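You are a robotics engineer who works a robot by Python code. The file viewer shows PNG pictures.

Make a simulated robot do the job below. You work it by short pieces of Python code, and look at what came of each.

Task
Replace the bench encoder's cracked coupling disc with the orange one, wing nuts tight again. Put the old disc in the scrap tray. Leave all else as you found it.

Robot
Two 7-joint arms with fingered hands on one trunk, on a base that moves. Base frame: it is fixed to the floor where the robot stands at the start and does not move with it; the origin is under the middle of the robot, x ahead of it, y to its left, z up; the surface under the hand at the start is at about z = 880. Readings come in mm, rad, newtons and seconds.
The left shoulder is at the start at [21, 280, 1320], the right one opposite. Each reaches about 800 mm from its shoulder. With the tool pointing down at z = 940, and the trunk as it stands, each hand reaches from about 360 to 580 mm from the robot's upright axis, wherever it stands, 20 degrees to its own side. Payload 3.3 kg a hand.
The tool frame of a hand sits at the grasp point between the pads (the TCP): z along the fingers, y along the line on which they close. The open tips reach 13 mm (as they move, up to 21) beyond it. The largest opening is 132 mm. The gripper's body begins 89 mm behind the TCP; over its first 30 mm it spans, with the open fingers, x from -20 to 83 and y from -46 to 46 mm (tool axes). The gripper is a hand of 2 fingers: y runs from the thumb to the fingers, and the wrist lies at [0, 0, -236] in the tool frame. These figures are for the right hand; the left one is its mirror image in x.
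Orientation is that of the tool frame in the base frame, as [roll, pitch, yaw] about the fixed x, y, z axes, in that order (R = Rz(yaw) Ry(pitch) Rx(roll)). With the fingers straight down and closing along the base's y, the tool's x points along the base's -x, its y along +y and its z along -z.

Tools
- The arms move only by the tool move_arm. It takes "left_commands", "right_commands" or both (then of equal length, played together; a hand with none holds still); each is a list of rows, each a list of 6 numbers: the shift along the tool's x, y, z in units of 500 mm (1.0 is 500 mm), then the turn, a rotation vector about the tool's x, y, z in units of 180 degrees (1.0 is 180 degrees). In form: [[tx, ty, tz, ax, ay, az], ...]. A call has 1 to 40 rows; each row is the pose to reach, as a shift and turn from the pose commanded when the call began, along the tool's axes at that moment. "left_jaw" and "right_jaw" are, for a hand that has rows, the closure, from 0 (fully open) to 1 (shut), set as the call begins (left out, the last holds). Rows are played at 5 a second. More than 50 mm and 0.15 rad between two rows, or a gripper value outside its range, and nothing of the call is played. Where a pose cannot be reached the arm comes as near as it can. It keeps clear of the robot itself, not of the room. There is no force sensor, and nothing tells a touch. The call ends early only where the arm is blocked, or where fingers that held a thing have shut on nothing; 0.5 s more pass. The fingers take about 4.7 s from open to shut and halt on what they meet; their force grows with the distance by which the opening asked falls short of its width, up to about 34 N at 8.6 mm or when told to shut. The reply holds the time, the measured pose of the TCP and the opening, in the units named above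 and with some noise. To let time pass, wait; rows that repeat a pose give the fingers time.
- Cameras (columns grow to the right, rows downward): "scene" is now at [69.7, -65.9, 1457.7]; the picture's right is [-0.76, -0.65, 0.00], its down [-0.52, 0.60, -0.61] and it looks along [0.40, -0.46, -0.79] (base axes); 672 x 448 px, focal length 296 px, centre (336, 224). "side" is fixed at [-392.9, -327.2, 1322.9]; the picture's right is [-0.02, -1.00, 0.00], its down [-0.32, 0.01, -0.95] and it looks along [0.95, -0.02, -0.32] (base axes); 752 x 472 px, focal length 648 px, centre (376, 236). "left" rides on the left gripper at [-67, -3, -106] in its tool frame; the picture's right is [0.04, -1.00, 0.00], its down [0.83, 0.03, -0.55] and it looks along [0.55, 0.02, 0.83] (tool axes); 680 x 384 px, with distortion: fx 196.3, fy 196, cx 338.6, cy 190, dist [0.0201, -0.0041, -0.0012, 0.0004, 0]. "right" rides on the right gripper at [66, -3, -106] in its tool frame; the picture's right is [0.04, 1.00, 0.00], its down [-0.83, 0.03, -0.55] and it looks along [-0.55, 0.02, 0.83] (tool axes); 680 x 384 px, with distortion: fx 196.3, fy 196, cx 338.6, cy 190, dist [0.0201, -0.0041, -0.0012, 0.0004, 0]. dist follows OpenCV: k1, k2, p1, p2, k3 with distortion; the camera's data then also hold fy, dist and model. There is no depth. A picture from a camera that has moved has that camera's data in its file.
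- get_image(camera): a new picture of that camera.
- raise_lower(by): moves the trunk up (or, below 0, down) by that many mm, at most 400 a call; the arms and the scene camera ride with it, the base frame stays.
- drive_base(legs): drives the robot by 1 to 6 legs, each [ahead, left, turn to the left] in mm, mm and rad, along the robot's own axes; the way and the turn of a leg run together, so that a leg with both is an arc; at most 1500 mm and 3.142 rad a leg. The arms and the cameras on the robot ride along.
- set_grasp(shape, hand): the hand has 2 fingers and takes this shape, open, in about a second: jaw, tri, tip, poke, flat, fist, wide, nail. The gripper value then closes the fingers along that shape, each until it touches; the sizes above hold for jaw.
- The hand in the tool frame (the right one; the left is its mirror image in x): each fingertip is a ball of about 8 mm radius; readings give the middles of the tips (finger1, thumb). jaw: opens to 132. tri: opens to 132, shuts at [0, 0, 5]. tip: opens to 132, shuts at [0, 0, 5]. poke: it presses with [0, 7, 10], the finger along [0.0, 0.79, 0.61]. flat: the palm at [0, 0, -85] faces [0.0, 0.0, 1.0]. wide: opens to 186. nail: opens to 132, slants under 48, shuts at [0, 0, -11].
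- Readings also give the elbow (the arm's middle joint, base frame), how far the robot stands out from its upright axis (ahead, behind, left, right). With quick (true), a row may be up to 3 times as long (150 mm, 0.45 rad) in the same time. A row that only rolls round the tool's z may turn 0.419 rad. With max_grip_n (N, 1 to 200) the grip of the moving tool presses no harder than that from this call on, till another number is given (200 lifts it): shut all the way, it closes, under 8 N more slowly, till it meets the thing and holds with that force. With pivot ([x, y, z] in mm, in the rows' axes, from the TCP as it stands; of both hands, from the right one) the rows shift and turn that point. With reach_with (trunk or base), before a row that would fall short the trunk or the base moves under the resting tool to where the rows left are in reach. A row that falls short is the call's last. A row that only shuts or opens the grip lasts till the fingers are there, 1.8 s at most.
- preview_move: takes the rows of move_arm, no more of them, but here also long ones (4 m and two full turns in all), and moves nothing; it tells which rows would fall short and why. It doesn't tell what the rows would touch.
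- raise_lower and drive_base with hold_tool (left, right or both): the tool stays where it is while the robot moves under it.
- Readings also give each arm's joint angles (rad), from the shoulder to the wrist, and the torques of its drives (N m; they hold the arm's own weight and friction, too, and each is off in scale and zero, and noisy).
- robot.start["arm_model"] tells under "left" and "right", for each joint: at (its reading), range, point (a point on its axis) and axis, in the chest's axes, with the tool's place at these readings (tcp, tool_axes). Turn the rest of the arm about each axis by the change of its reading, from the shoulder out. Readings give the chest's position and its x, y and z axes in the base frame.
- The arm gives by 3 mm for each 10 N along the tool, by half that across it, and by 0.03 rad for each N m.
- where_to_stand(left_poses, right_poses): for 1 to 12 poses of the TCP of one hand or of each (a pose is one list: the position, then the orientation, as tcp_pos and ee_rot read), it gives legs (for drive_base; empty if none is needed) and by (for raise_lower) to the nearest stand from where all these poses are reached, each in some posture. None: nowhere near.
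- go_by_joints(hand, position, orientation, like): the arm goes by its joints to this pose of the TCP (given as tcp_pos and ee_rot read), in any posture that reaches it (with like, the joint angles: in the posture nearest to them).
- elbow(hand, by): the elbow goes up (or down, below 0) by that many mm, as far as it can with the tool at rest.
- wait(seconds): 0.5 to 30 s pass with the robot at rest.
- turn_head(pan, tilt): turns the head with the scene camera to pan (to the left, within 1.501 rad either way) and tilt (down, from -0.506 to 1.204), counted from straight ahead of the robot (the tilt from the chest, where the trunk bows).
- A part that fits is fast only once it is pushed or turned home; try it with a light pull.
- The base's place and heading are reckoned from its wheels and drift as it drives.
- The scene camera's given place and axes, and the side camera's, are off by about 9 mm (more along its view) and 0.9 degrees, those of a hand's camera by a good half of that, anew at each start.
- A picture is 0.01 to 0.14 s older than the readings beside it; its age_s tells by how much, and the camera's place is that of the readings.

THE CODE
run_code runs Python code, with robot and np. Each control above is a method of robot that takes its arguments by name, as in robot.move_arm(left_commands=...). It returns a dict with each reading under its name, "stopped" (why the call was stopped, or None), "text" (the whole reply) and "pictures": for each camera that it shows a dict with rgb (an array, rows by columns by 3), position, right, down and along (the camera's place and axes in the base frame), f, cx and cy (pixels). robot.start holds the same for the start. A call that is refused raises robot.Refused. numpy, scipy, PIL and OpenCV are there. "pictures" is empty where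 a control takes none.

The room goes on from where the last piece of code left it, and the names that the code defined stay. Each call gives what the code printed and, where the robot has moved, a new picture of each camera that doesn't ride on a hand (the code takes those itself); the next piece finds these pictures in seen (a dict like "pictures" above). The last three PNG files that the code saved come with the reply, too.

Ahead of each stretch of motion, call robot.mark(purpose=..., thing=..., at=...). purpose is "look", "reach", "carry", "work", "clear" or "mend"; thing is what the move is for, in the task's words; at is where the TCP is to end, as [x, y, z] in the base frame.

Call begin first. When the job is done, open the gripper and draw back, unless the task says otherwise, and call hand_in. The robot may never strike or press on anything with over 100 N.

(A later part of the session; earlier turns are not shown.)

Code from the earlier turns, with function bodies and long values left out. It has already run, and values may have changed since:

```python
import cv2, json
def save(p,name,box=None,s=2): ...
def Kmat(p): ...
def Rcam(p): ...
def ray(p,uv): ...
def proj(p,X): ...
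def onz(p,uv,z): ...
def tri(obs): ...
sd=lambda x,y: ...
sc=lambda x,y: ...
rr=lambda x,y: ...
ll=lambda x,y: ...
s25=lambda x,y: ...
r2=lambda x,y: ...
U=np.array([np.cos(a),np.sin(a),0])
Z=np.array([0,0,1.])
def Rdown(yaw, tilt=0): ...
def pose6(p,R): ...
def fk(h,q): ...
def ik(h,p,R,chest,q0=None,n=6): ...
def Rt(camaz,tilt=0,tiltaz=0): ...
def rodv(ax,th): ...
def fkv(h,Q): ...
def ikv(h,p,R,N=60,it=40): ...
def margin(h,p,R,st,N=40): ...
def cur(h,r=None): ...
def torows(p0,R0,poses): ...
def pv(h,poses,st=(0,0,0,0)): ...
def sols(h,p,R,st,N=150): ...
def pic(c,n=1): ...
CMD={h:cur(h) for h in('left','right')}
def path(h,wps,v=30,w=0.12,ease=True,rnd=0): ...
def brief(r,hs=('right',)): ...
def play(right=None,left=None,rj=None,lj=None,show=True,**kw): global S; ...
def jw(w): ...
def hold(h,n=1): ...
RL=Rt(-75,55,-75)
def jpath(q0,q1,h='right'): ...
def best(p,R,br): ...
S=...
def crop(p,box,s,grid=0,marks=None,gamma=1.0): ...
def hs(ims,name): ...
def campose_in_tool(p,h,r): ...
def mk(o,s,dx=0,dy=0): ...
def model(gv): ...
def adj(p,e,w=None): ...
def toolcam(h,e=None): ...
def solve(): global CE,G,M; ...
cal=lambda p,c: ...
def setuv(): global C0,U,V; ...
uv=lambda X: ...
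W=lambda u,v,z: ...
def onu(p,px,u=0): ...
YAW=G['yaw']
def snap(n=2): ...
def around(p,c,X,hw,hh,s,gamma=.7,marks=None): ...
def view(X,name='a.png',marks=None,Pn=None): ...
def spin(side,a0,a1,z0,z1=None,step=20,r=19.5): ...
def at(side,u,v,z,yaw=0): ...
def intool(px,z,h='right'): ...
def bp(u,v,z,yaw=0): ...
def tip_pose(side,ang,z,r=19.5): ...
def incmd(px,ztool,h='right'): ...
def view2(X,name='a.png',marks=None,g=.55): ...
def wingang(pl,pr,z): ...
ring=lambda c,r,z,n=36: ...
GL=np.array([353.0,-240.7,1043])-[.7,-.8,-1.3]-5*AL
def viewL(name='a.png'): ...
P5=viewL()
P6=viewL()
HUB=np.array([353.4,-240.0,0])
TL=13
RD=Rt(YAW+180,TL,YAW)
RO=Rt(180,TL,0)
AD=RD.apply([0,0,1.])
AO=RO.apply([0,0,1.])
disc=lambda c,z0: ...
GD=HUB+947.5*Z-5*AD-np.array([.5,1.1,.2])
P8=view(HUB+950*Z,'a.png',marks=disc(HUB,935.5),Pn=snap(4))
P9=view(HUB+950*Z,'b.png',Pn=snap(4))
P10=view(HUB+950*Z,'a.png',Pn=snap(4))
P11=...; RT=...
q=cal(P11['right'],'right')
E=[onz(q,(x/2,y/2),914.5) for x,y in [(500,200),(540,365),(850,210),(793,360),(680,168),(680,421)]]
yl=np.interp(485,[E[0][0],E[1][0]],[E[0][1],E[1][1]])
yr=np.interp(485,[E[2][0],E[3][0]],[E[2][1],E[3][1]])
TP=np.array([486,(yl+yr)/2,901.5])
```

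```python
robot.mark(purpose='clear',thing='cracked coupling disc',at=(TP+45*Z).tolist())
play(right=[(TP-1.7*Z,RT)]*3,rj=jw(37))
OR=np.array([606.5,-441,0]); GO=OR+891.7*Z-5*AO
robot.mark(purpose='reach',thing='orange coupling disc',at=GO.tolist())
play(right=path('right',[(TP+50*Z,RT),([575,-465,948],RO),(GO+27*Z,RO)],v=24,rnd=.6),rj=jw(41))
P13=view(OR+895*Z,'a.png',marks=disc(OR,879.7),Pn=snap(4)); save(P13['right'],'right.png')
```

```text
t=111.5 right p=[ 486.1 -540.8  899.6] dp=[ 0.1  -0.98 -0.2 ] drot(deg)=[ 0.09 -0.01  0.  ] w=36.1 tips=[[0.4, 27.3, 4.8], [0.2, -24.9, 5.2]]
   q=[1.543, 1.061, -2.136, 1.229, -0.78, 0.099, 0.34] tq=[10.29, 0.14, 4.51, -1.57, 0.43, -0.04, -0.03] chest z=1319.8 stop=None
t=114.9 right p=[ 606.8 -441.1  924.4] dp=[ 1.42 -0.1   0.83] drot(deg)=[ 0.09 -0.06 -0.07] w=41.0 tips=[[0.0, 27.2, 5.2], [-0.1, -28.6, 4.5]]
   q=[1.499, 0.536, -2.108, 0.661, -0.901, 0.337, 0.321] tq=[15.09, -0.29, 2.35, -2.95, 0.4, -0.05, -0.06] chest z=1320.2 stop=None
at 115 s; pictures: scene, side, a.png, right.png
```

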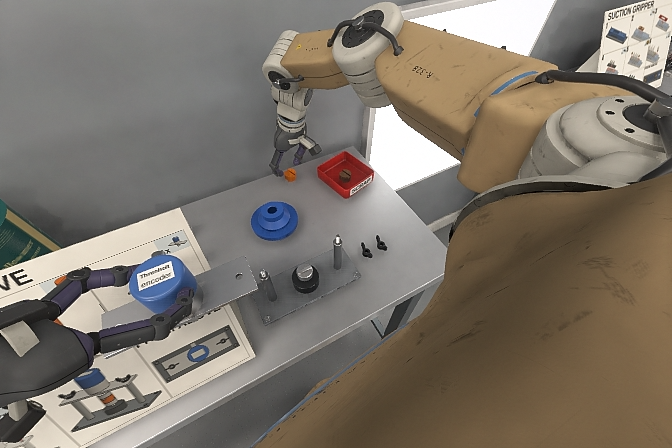

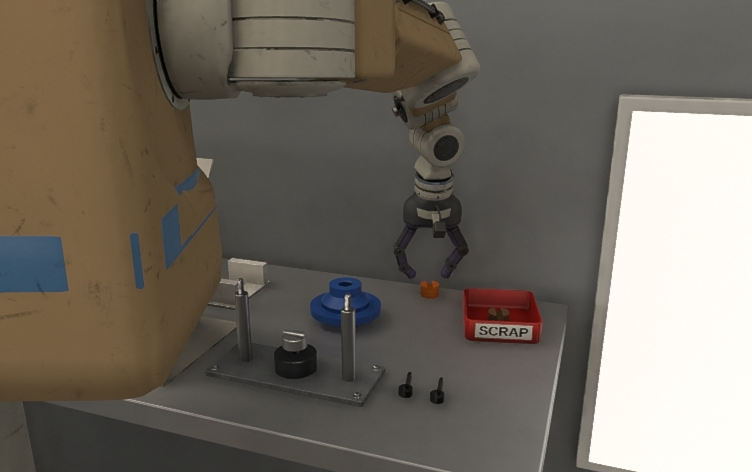

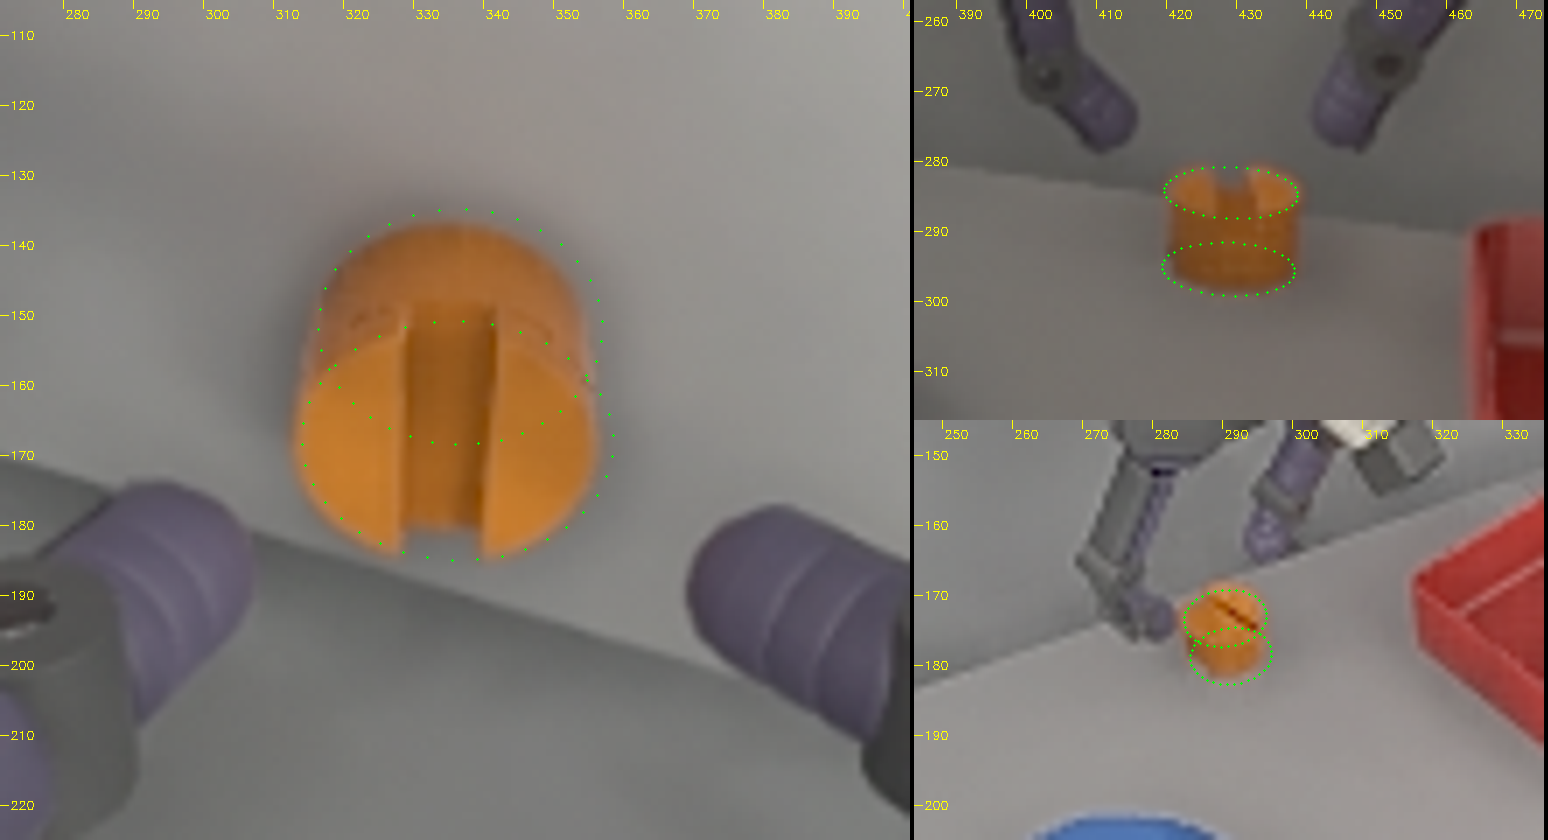

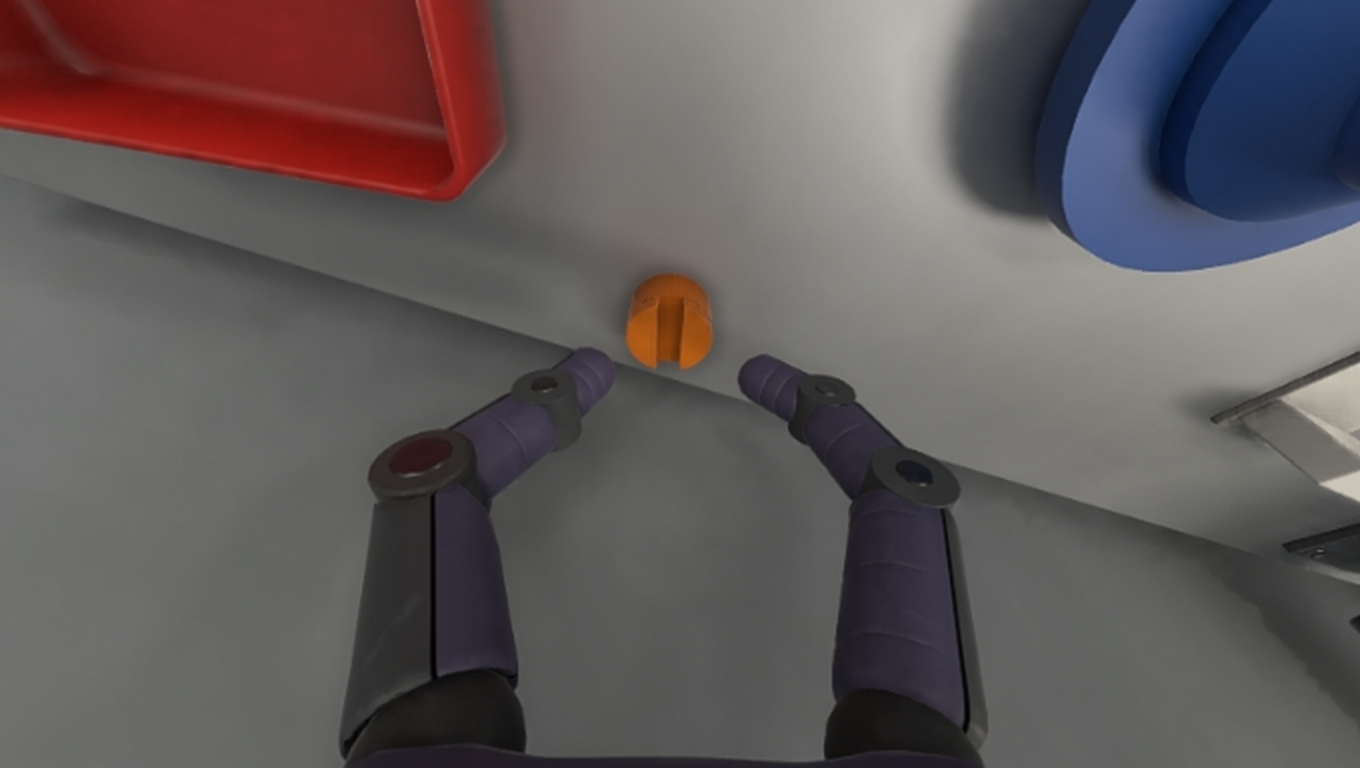

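```python
GO=OR+891.7*Z-5*AO+np.array([-.7,-1.6,0])
robot.mark(purpose='reach',thing='orange coupling disc',at=GO.tolist())
play(right=path('right',[(GO,RO)],v=10))
P14=snap(4)
box=(298,145,380,225)
def cmp(ps,name='a.png',box=box,s=10,c='right',g=.6,grid=10):
    ims=[crop(p[c],box,s,grid,gamma=g) for p in ps]
    for im in ims:
        for x in range(-(-box[0]//grid)*grid,box[2],grid):
            for y in range(-(-box[1]//grid)*grid,box[3],grid): cv2.circle(im,((x-box[0])*s,(y-box[1])*s),1,(0,255,0),-1)
    hs(ims,name)
cmp([P8,P14])
```

```text
t=116.0 right p=[ 603.8 -442.4  897.6] dp=[-0.88  0.2   1.03] drot(deg)=[0.2  0.05 0.01] w=41.0 tips=[[0.0, 27.2, 5.2], [-0.1, -28.6, 4.5]]
   q=[1.442, 0.497, -2.176, 0.592, -0.813, 0.394, 0.36] tq=[15.06, 0.98, 2.78, -2.93, 0.43, -0.17, -0.03] chest z=1317.6 stop=None
at 116 s; pictures: scene, side, a.png
```

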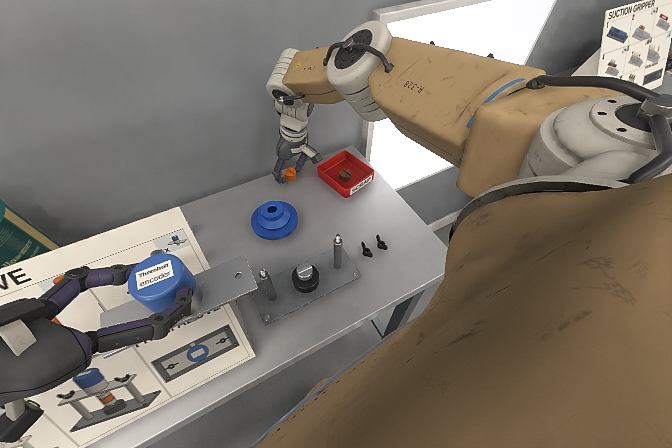

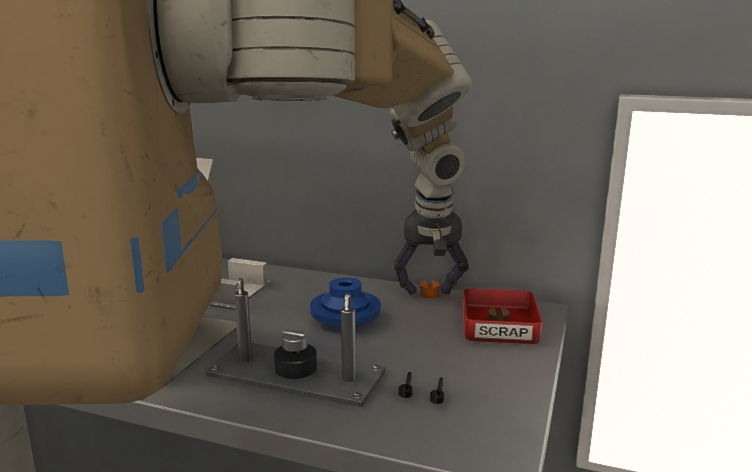

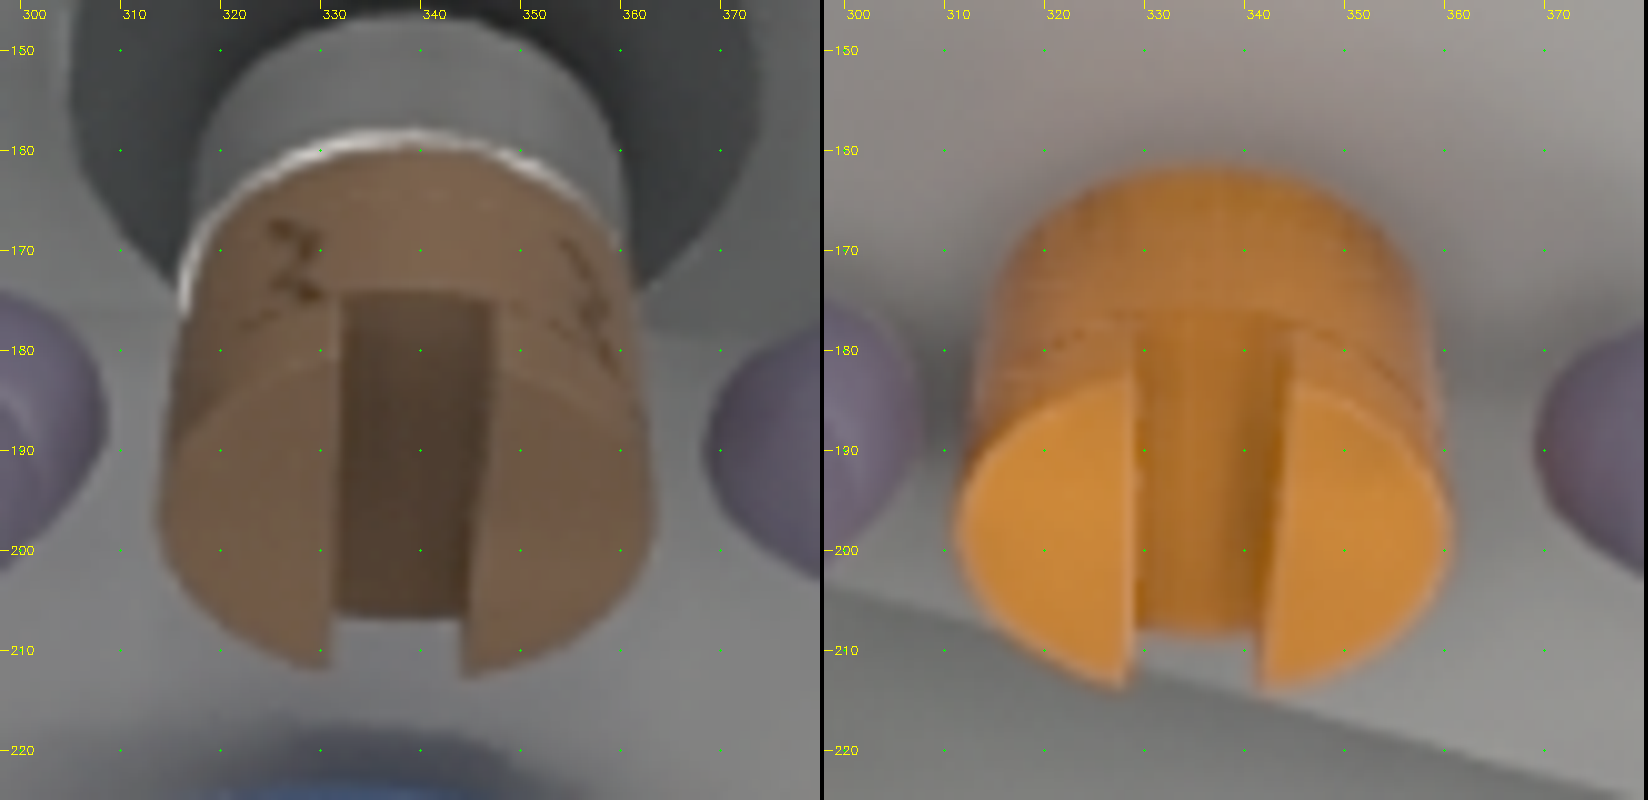

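```python
GO=GO+np.array([1.4,-1.6,0])
robot.mark(purpose='reach',thing='orange coupling disc',at=GO.tolist())
play(right=[(GO,RO)]*4,rj=jw(22),max_grip_n=10)
P15=snap(4); cmp([P9,P15])
```

```text
t=117.3 right p=[ 606.8 -443.9  896.3] dp=[ 0.72  0.3  -0.27] drot(deg)=[0.2  0.05 0.01] w=28.5 tips=[[0.1, 21.2, 5.3], [0.0, -21.2, 4.2]]
   q=[1.436, 0.482, -2.19, 0.559, -0.81, 0.419, 0.356] tq=[15.36, 0.84, 2.44, -2.7, 0.35, -0.18, -0.02] chest z=1317.6 stop=None
at 117 s; pictures: scene, side, a.png
```

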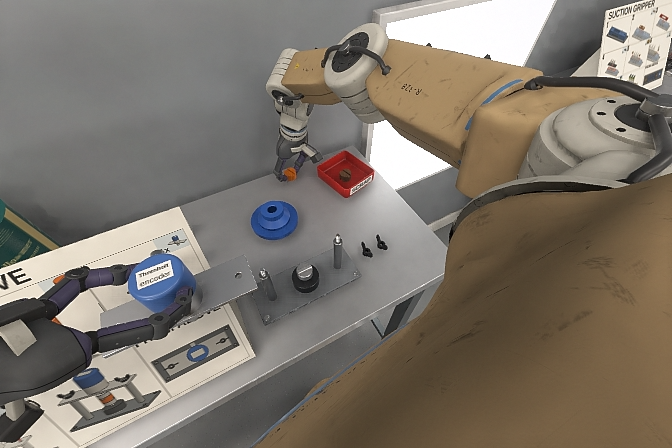

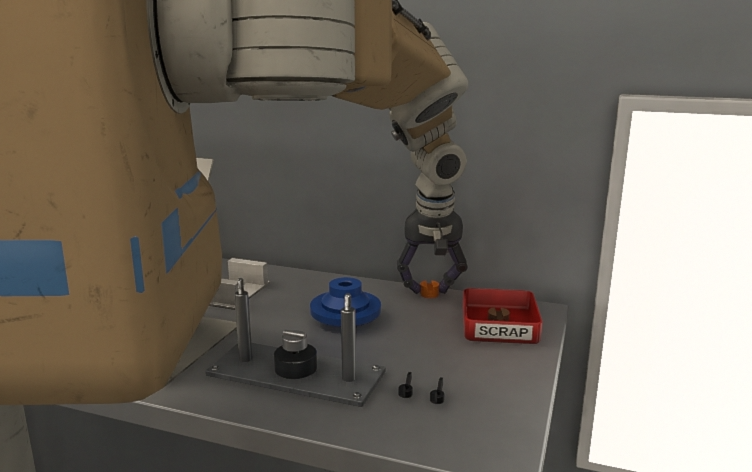

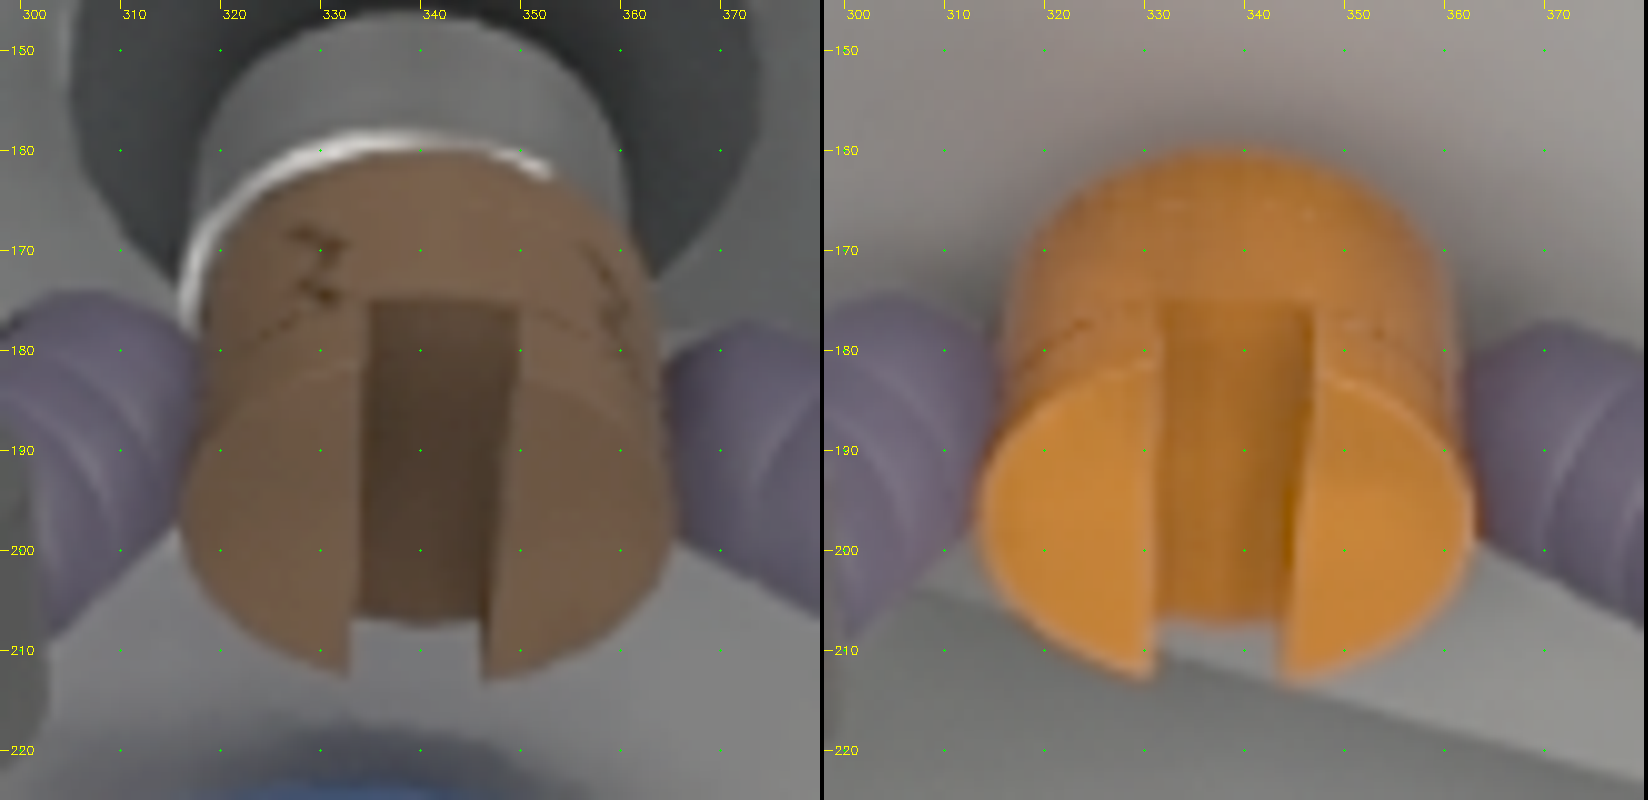

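```python
wp=[(GO+45*Z,RO),([520,-390,990],Rt(172,TL,-8)),(W(65,-8,992),RD),(GD+30*Z,RD),(GD+9*Z,RD)]
print(robot.preview_move(right_commands=torows(*CMD['right'],wp))['text'])
robot.mark(purpose='carry',thing='orange coupling disc',at=GD.tolist())
play(right=[(GO+3*Z,RO)]+path('right',wp[:-1],v=28,rnd=.7)+[(GD+20*Z,RD),(GD+13*Z,RD),(GD+9*Z,RD)])
P16=snap(4); cmp([P8,P16,P10],box=(300,100,380,220),s=7); cmp([P8,P16],'b.png',box=(265,300,325,380),s=12,c='side')
```

```text
every row is in reach
right fingertips at the last pose, as now bent (base frame): [[360.0, -221.0, 956.0], [345.0, -261.0, 957.0]]
t=122.5 right p=[ 350.6 -241.4  961.5] dp=[-1.25 -0.69  0.33] drot(deg)=[0.09 0.33 0.28] w=27.5 tips=[[0.1, 21.2, 5.3], [0.0, -22.5, 4.5]]
   q=[1.752, 0.461, -2.126, 2.375, -1.257, -0.401, 2.217] tq=[10.09, 0.08, 4.08, 0.14, -0.04, -0.12, -0.09] chest z=1318.5 stop=None
at 122 s; pictures: scene, side, a.png, b.png
```

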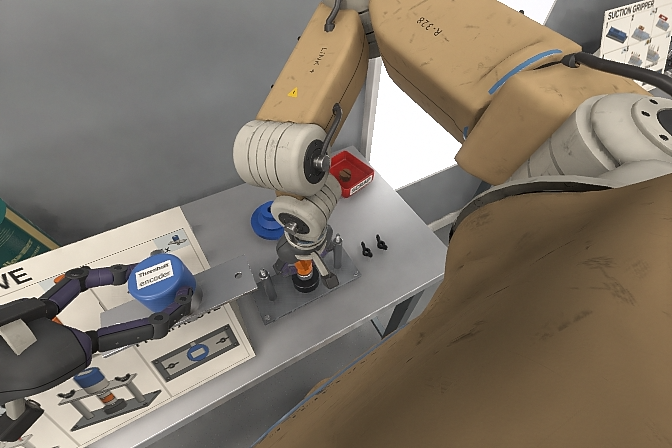

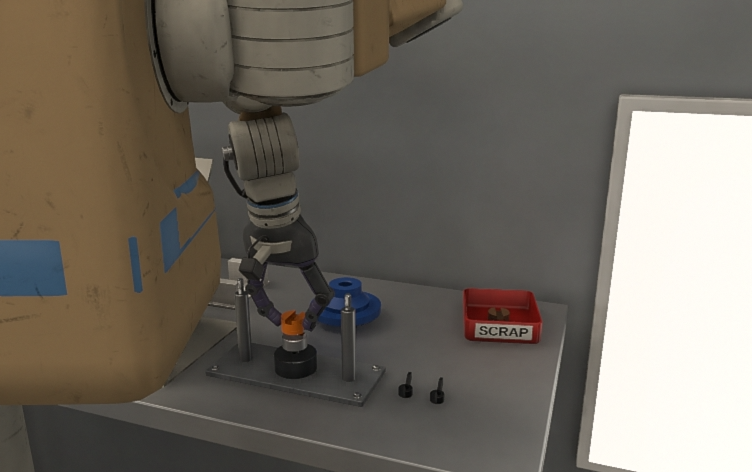

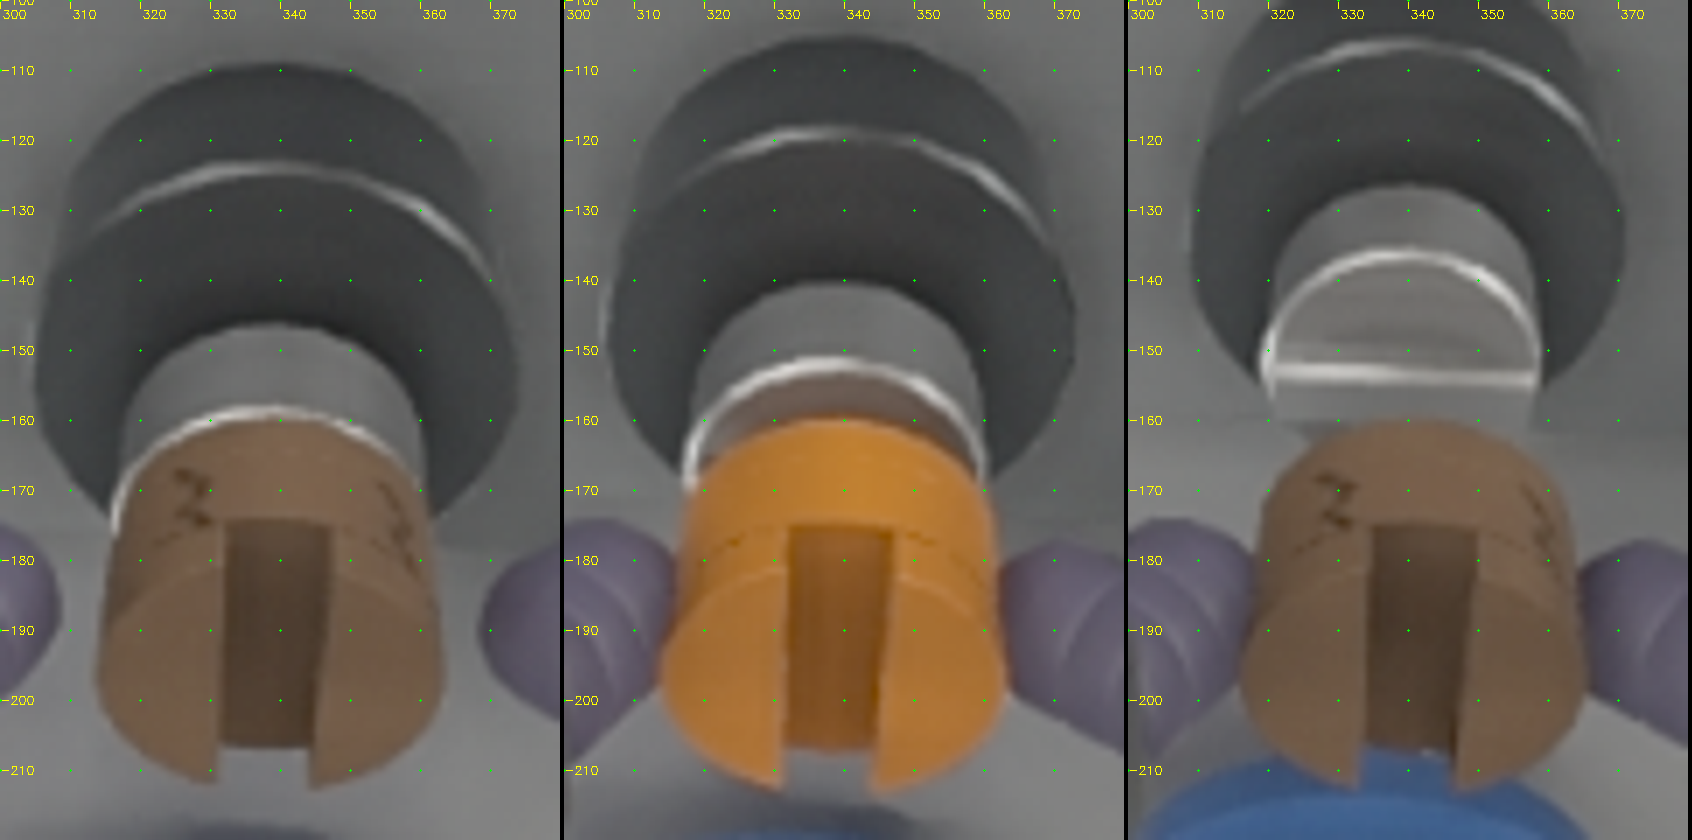

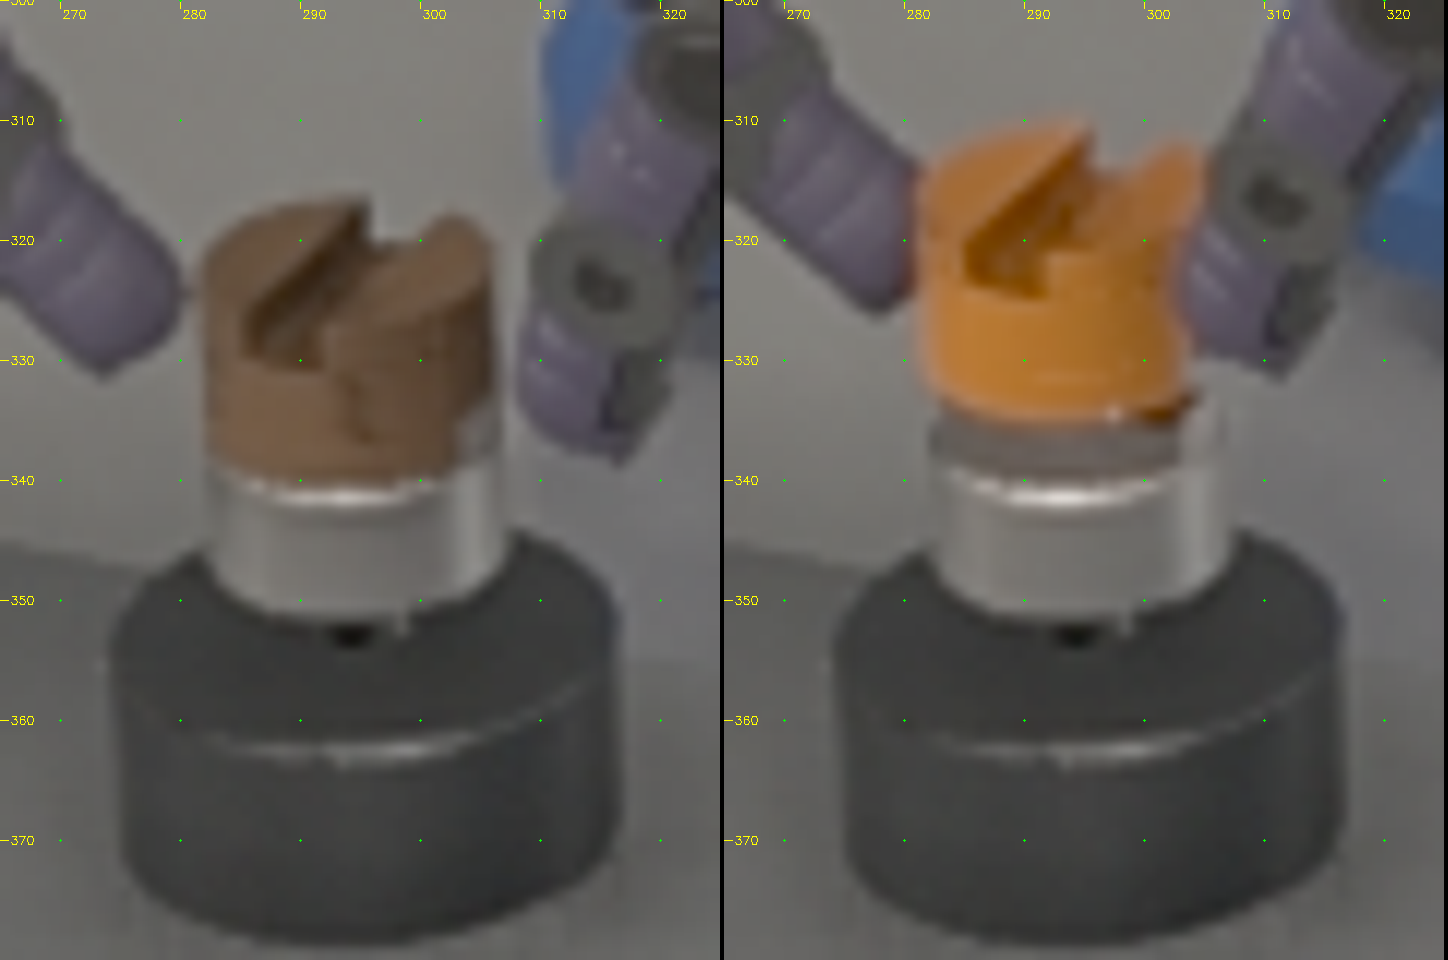

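```python
GD2=GD+1.35*U
robot.mark(purpose='carry',thing='orange coupling disc',at=GD2.tolist())
play(right=[(GD2+dz*Z,RD) for dz in (8,6.5,5,3.5,2,.5,-.5)])
P17=snap(4); cmp([P8,P17],box=(300,130,380,220),s=10); cmp([P8,P17],'b.png',box=(265,300,325,360),s=12,c='side')
```

```text
t=124.1 right p=[ 350.9 -240.7  951.3] dp=[-2.21  0.48 -0.37] drot(deg)=[0.13 0.44 0.28] w=27.7 tips=[[0.1, 21.2, 5.3], [0.8, -21.1, 5.6]]
   q=[1.721, 0.466, -2.135, 2.347, -1.244, -0.428, 2.187] tq=[10.87, -0.3, 3.28, -1.38, -0.42, -0.58, -0.15] chest z=1318.0 stop=None
at 124 s; pictures: scene, side, a.png, b.png
```

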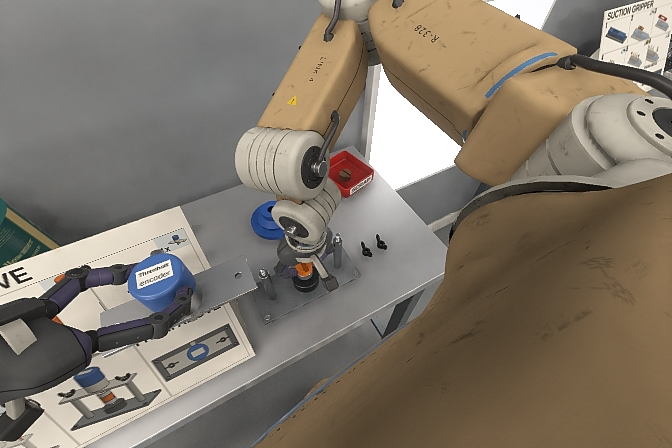

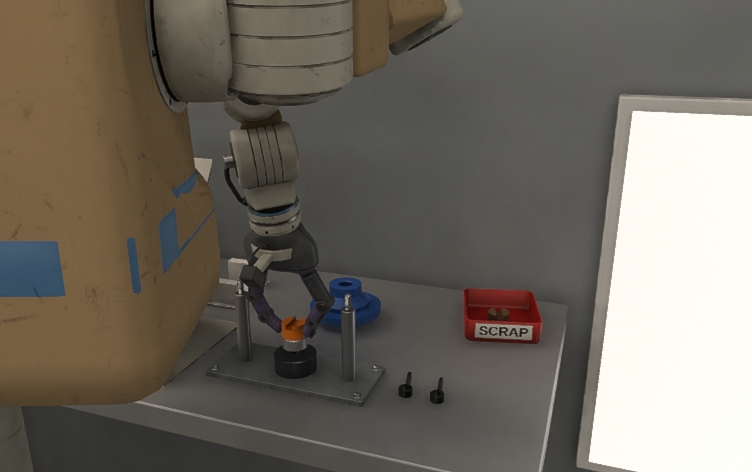

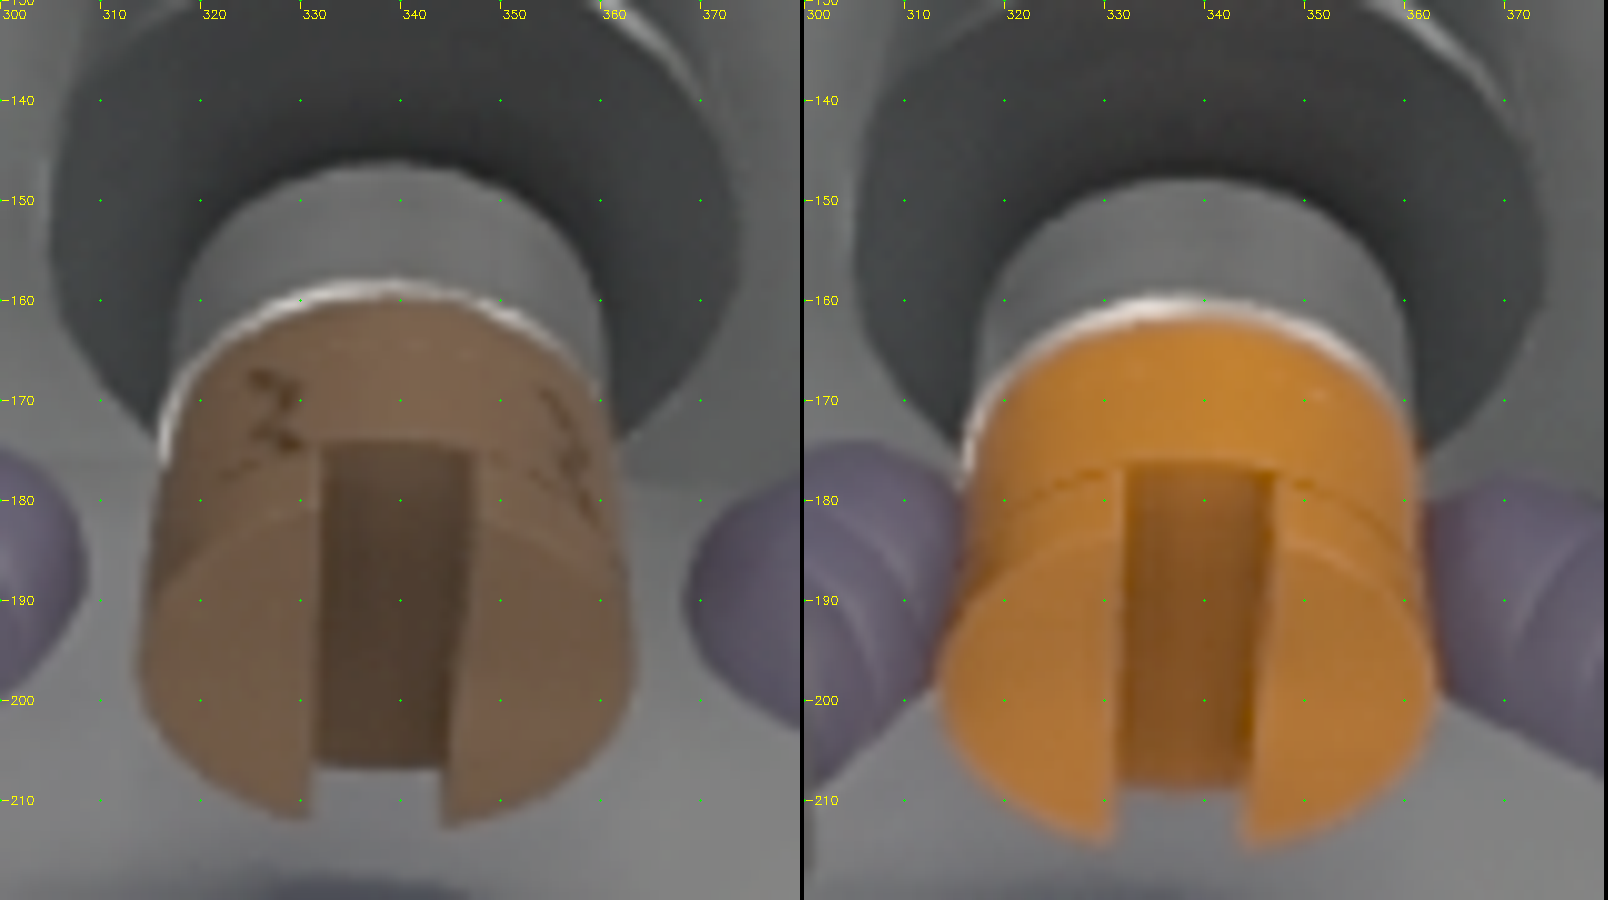

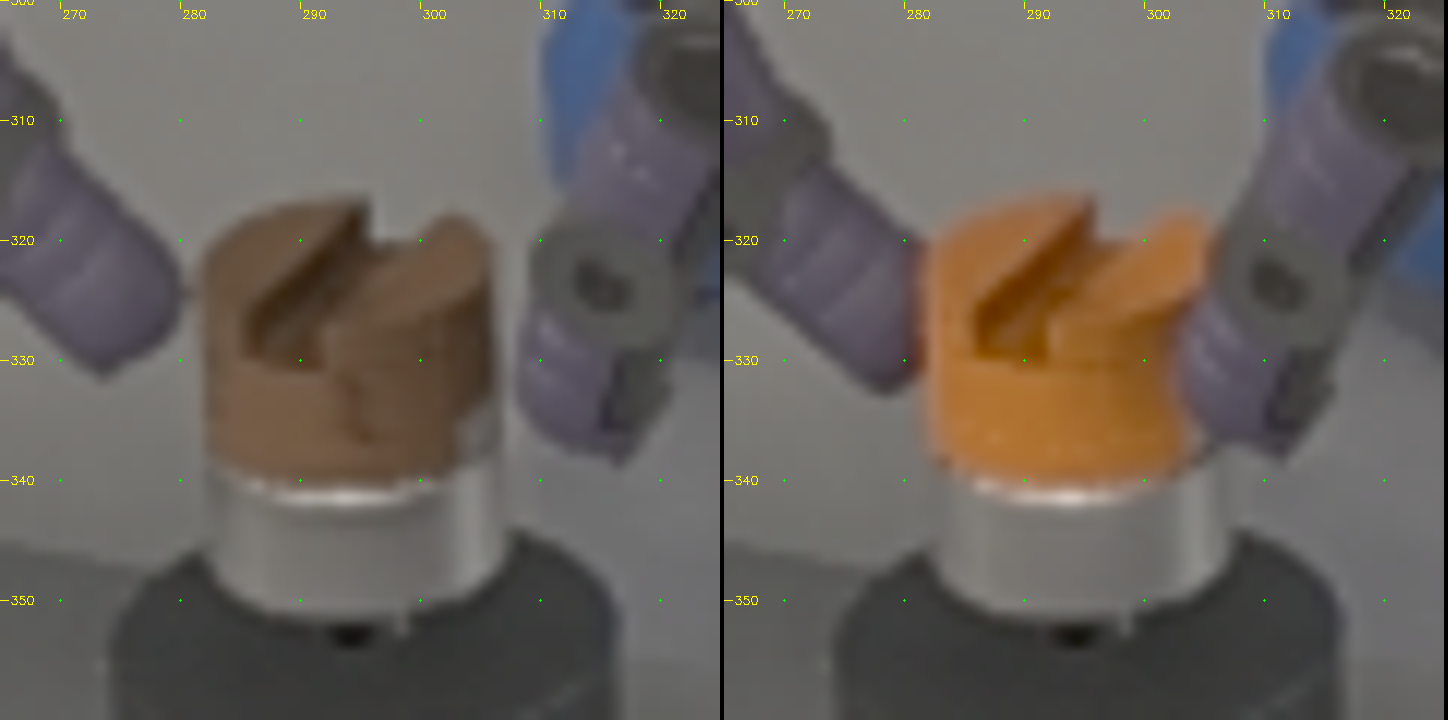

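```python
robot.mark(purpose='clear',thing='orange coupling disc',at=(GD+70*Z).tolist())
play(right=hold('right',3),rj=jw(41))
P18=snap(4); cmp([P8,P18],box=(300,130,380,220),s=10)
cmp([P5,P6,P18],'b.png',box=(255,0,485,220),s=3,c='left',grid=20,g=.8)
```

```text
t=125.5 right p=[ 352.5 -241.   949.7] dp=[-0.61  0.18 -1.97] drot(deg)=[0.09 0.33 0.17] w=41.7 tips=[[-0.8, 29.6, 4.7], [0.3, -29.4, 5.0]]
   q=[1.719, 0.466, -2.136, 2.344, -1.244, -0.433, 2.183] tq=[10.75, -0.39, 3.69, 0.34, -0.07, -0.18, -0.03] chest z=1318.8 stop=None
at 126 s; pictures: scene, side, a.png
```

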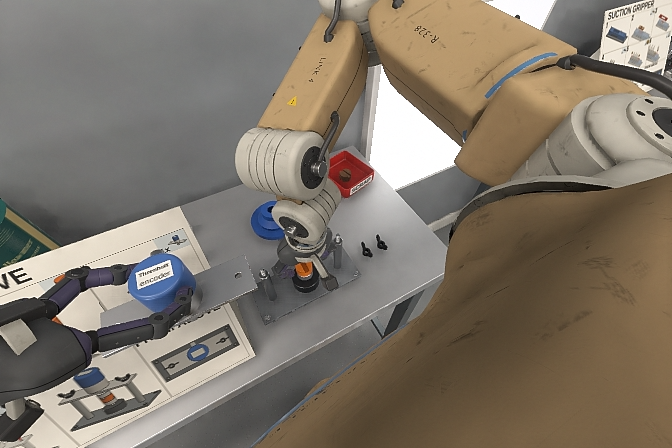

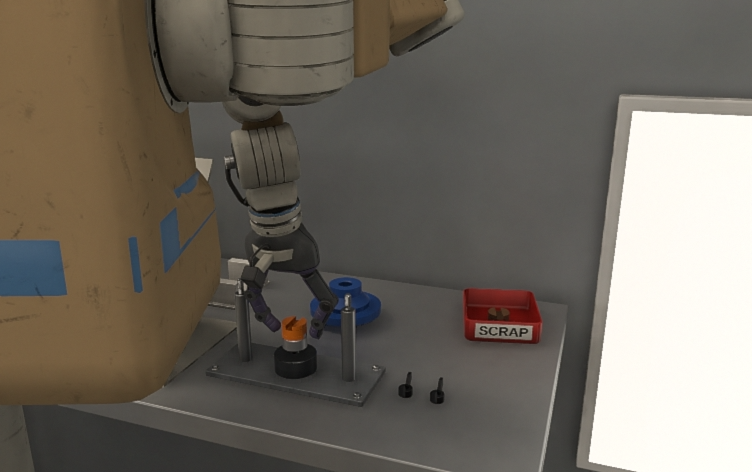

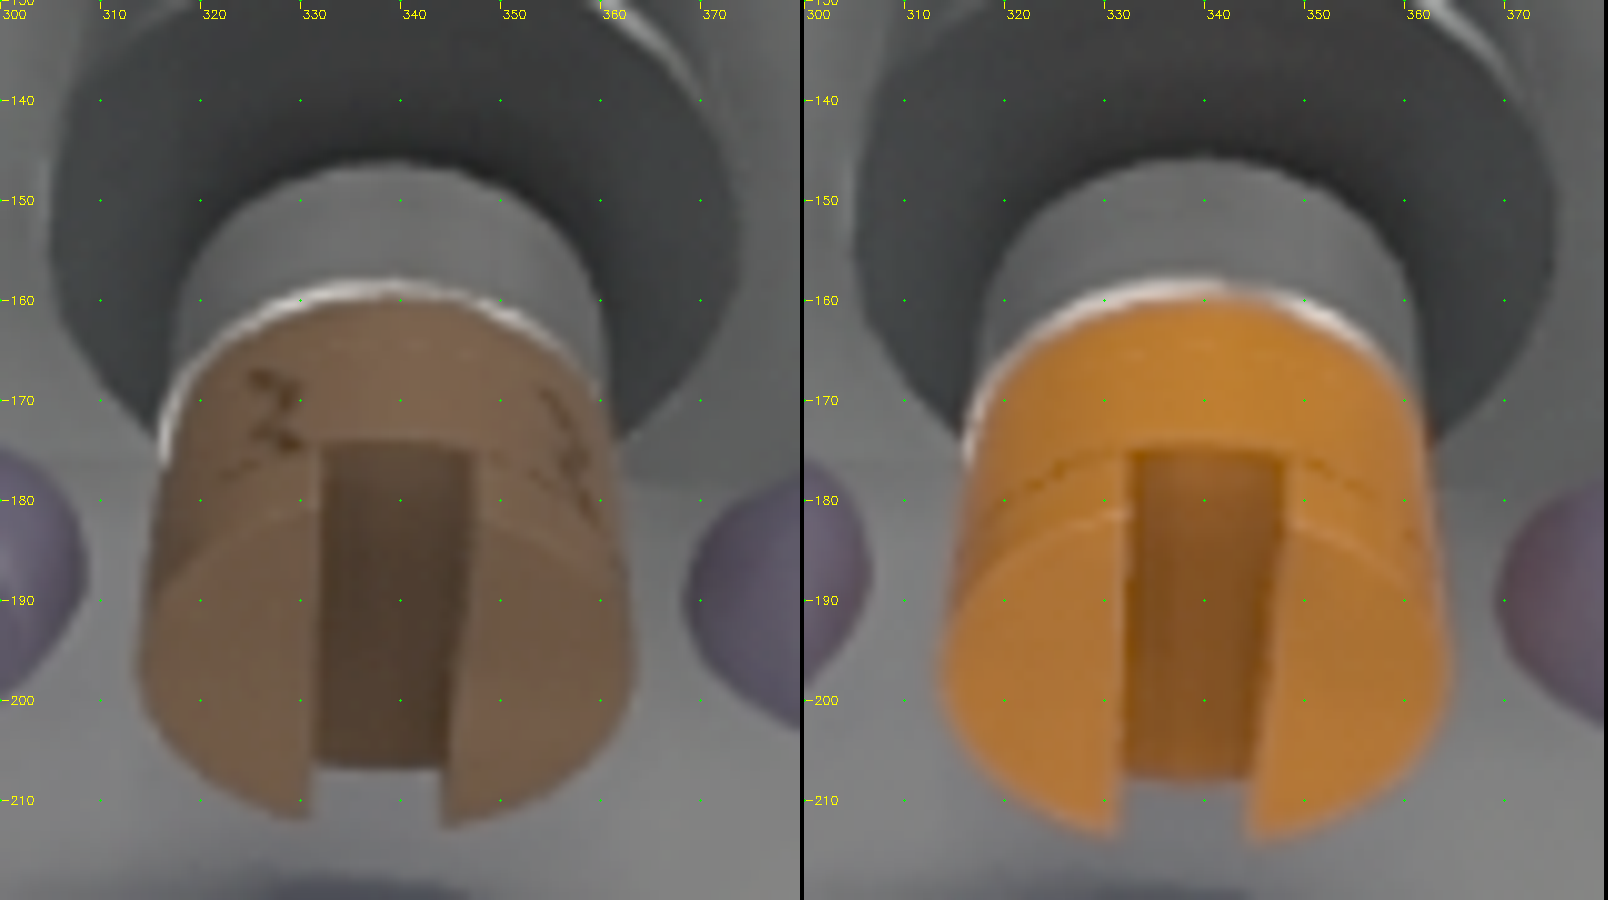

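```python
rrows=[(GD2+4*Z,RD)]+path('right',[(GD2+35*Z,RD),(W(8,-8,1022),Rt(YAW+183,TL*.9,YAW)),(W(35,-75,1039),Rt(YAW+200,TL*.7,YAW)),(W(22,-160,1028),Rt(YAW+242,TL*.3,YAW)),bp(0,-160,960)],v=28,w=.14,rnd=.7)
lrows=hold('left',12)+path('left',[(W(-50,70,1145),RL),(GL+75*Z-20*U,RL),(GL+50*Z,RL),(GL+32*Z,RL)],v=22,rnd=.8)
print(len(rrows),len(lrows))
robot.mark(purpose='carry',thing='bench encoder',at=GL.tolist())
play(right=rrows,left=lrows,rj=jw(50))
P19=viewL('a.png')
cmp([P6,P19],'c.png',box=(225,0,485,220),s=3,c='left',grid=20,g=.8)
cmp([P6,P19],'d.png',box=(225,250,375,345),s=6,c='side',grid=10,g=.7)
```

```text
17 24
t=130.8 right p=[ 297.1 -392.4  959.3] dp=[-0.56 -1.67 -0.2 ] drot(deg)=[ 0.13  0.17 -0.15] w=49.5 tips=[[0.5, 32.8, 5.3], [-0.2, -32.9, 5.0]]
   q=[1.892, 1.244, -2.236, 2.309, -1.23, -0.168, -0.208] tq=[6.51, -3.03, 4.64, -0.26, 0.13, -0.07, -0.06] chest z=1317.5 stop=None
t=130.8 left p=[ 350.  -236.3 1078.3] dp=[-1.24 -0.36 -0.87] drot(deg)=[0.1  0.05 0.09] w=50.5 tips=[[-0.2, 32.7, 4.1], [0.4, -32.7, 3.5]]
   q=[1.316, -0.178, -1.576, 1.667, -0.637, -0.588, 0.099] tq=[11.32, -4.27, 8.0, 1.33, 2.3, -0.21, 0.03] chest z=1317.5 stop=None
at 131 s; pictures: scene, side, a.png, c.png, d.png
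```

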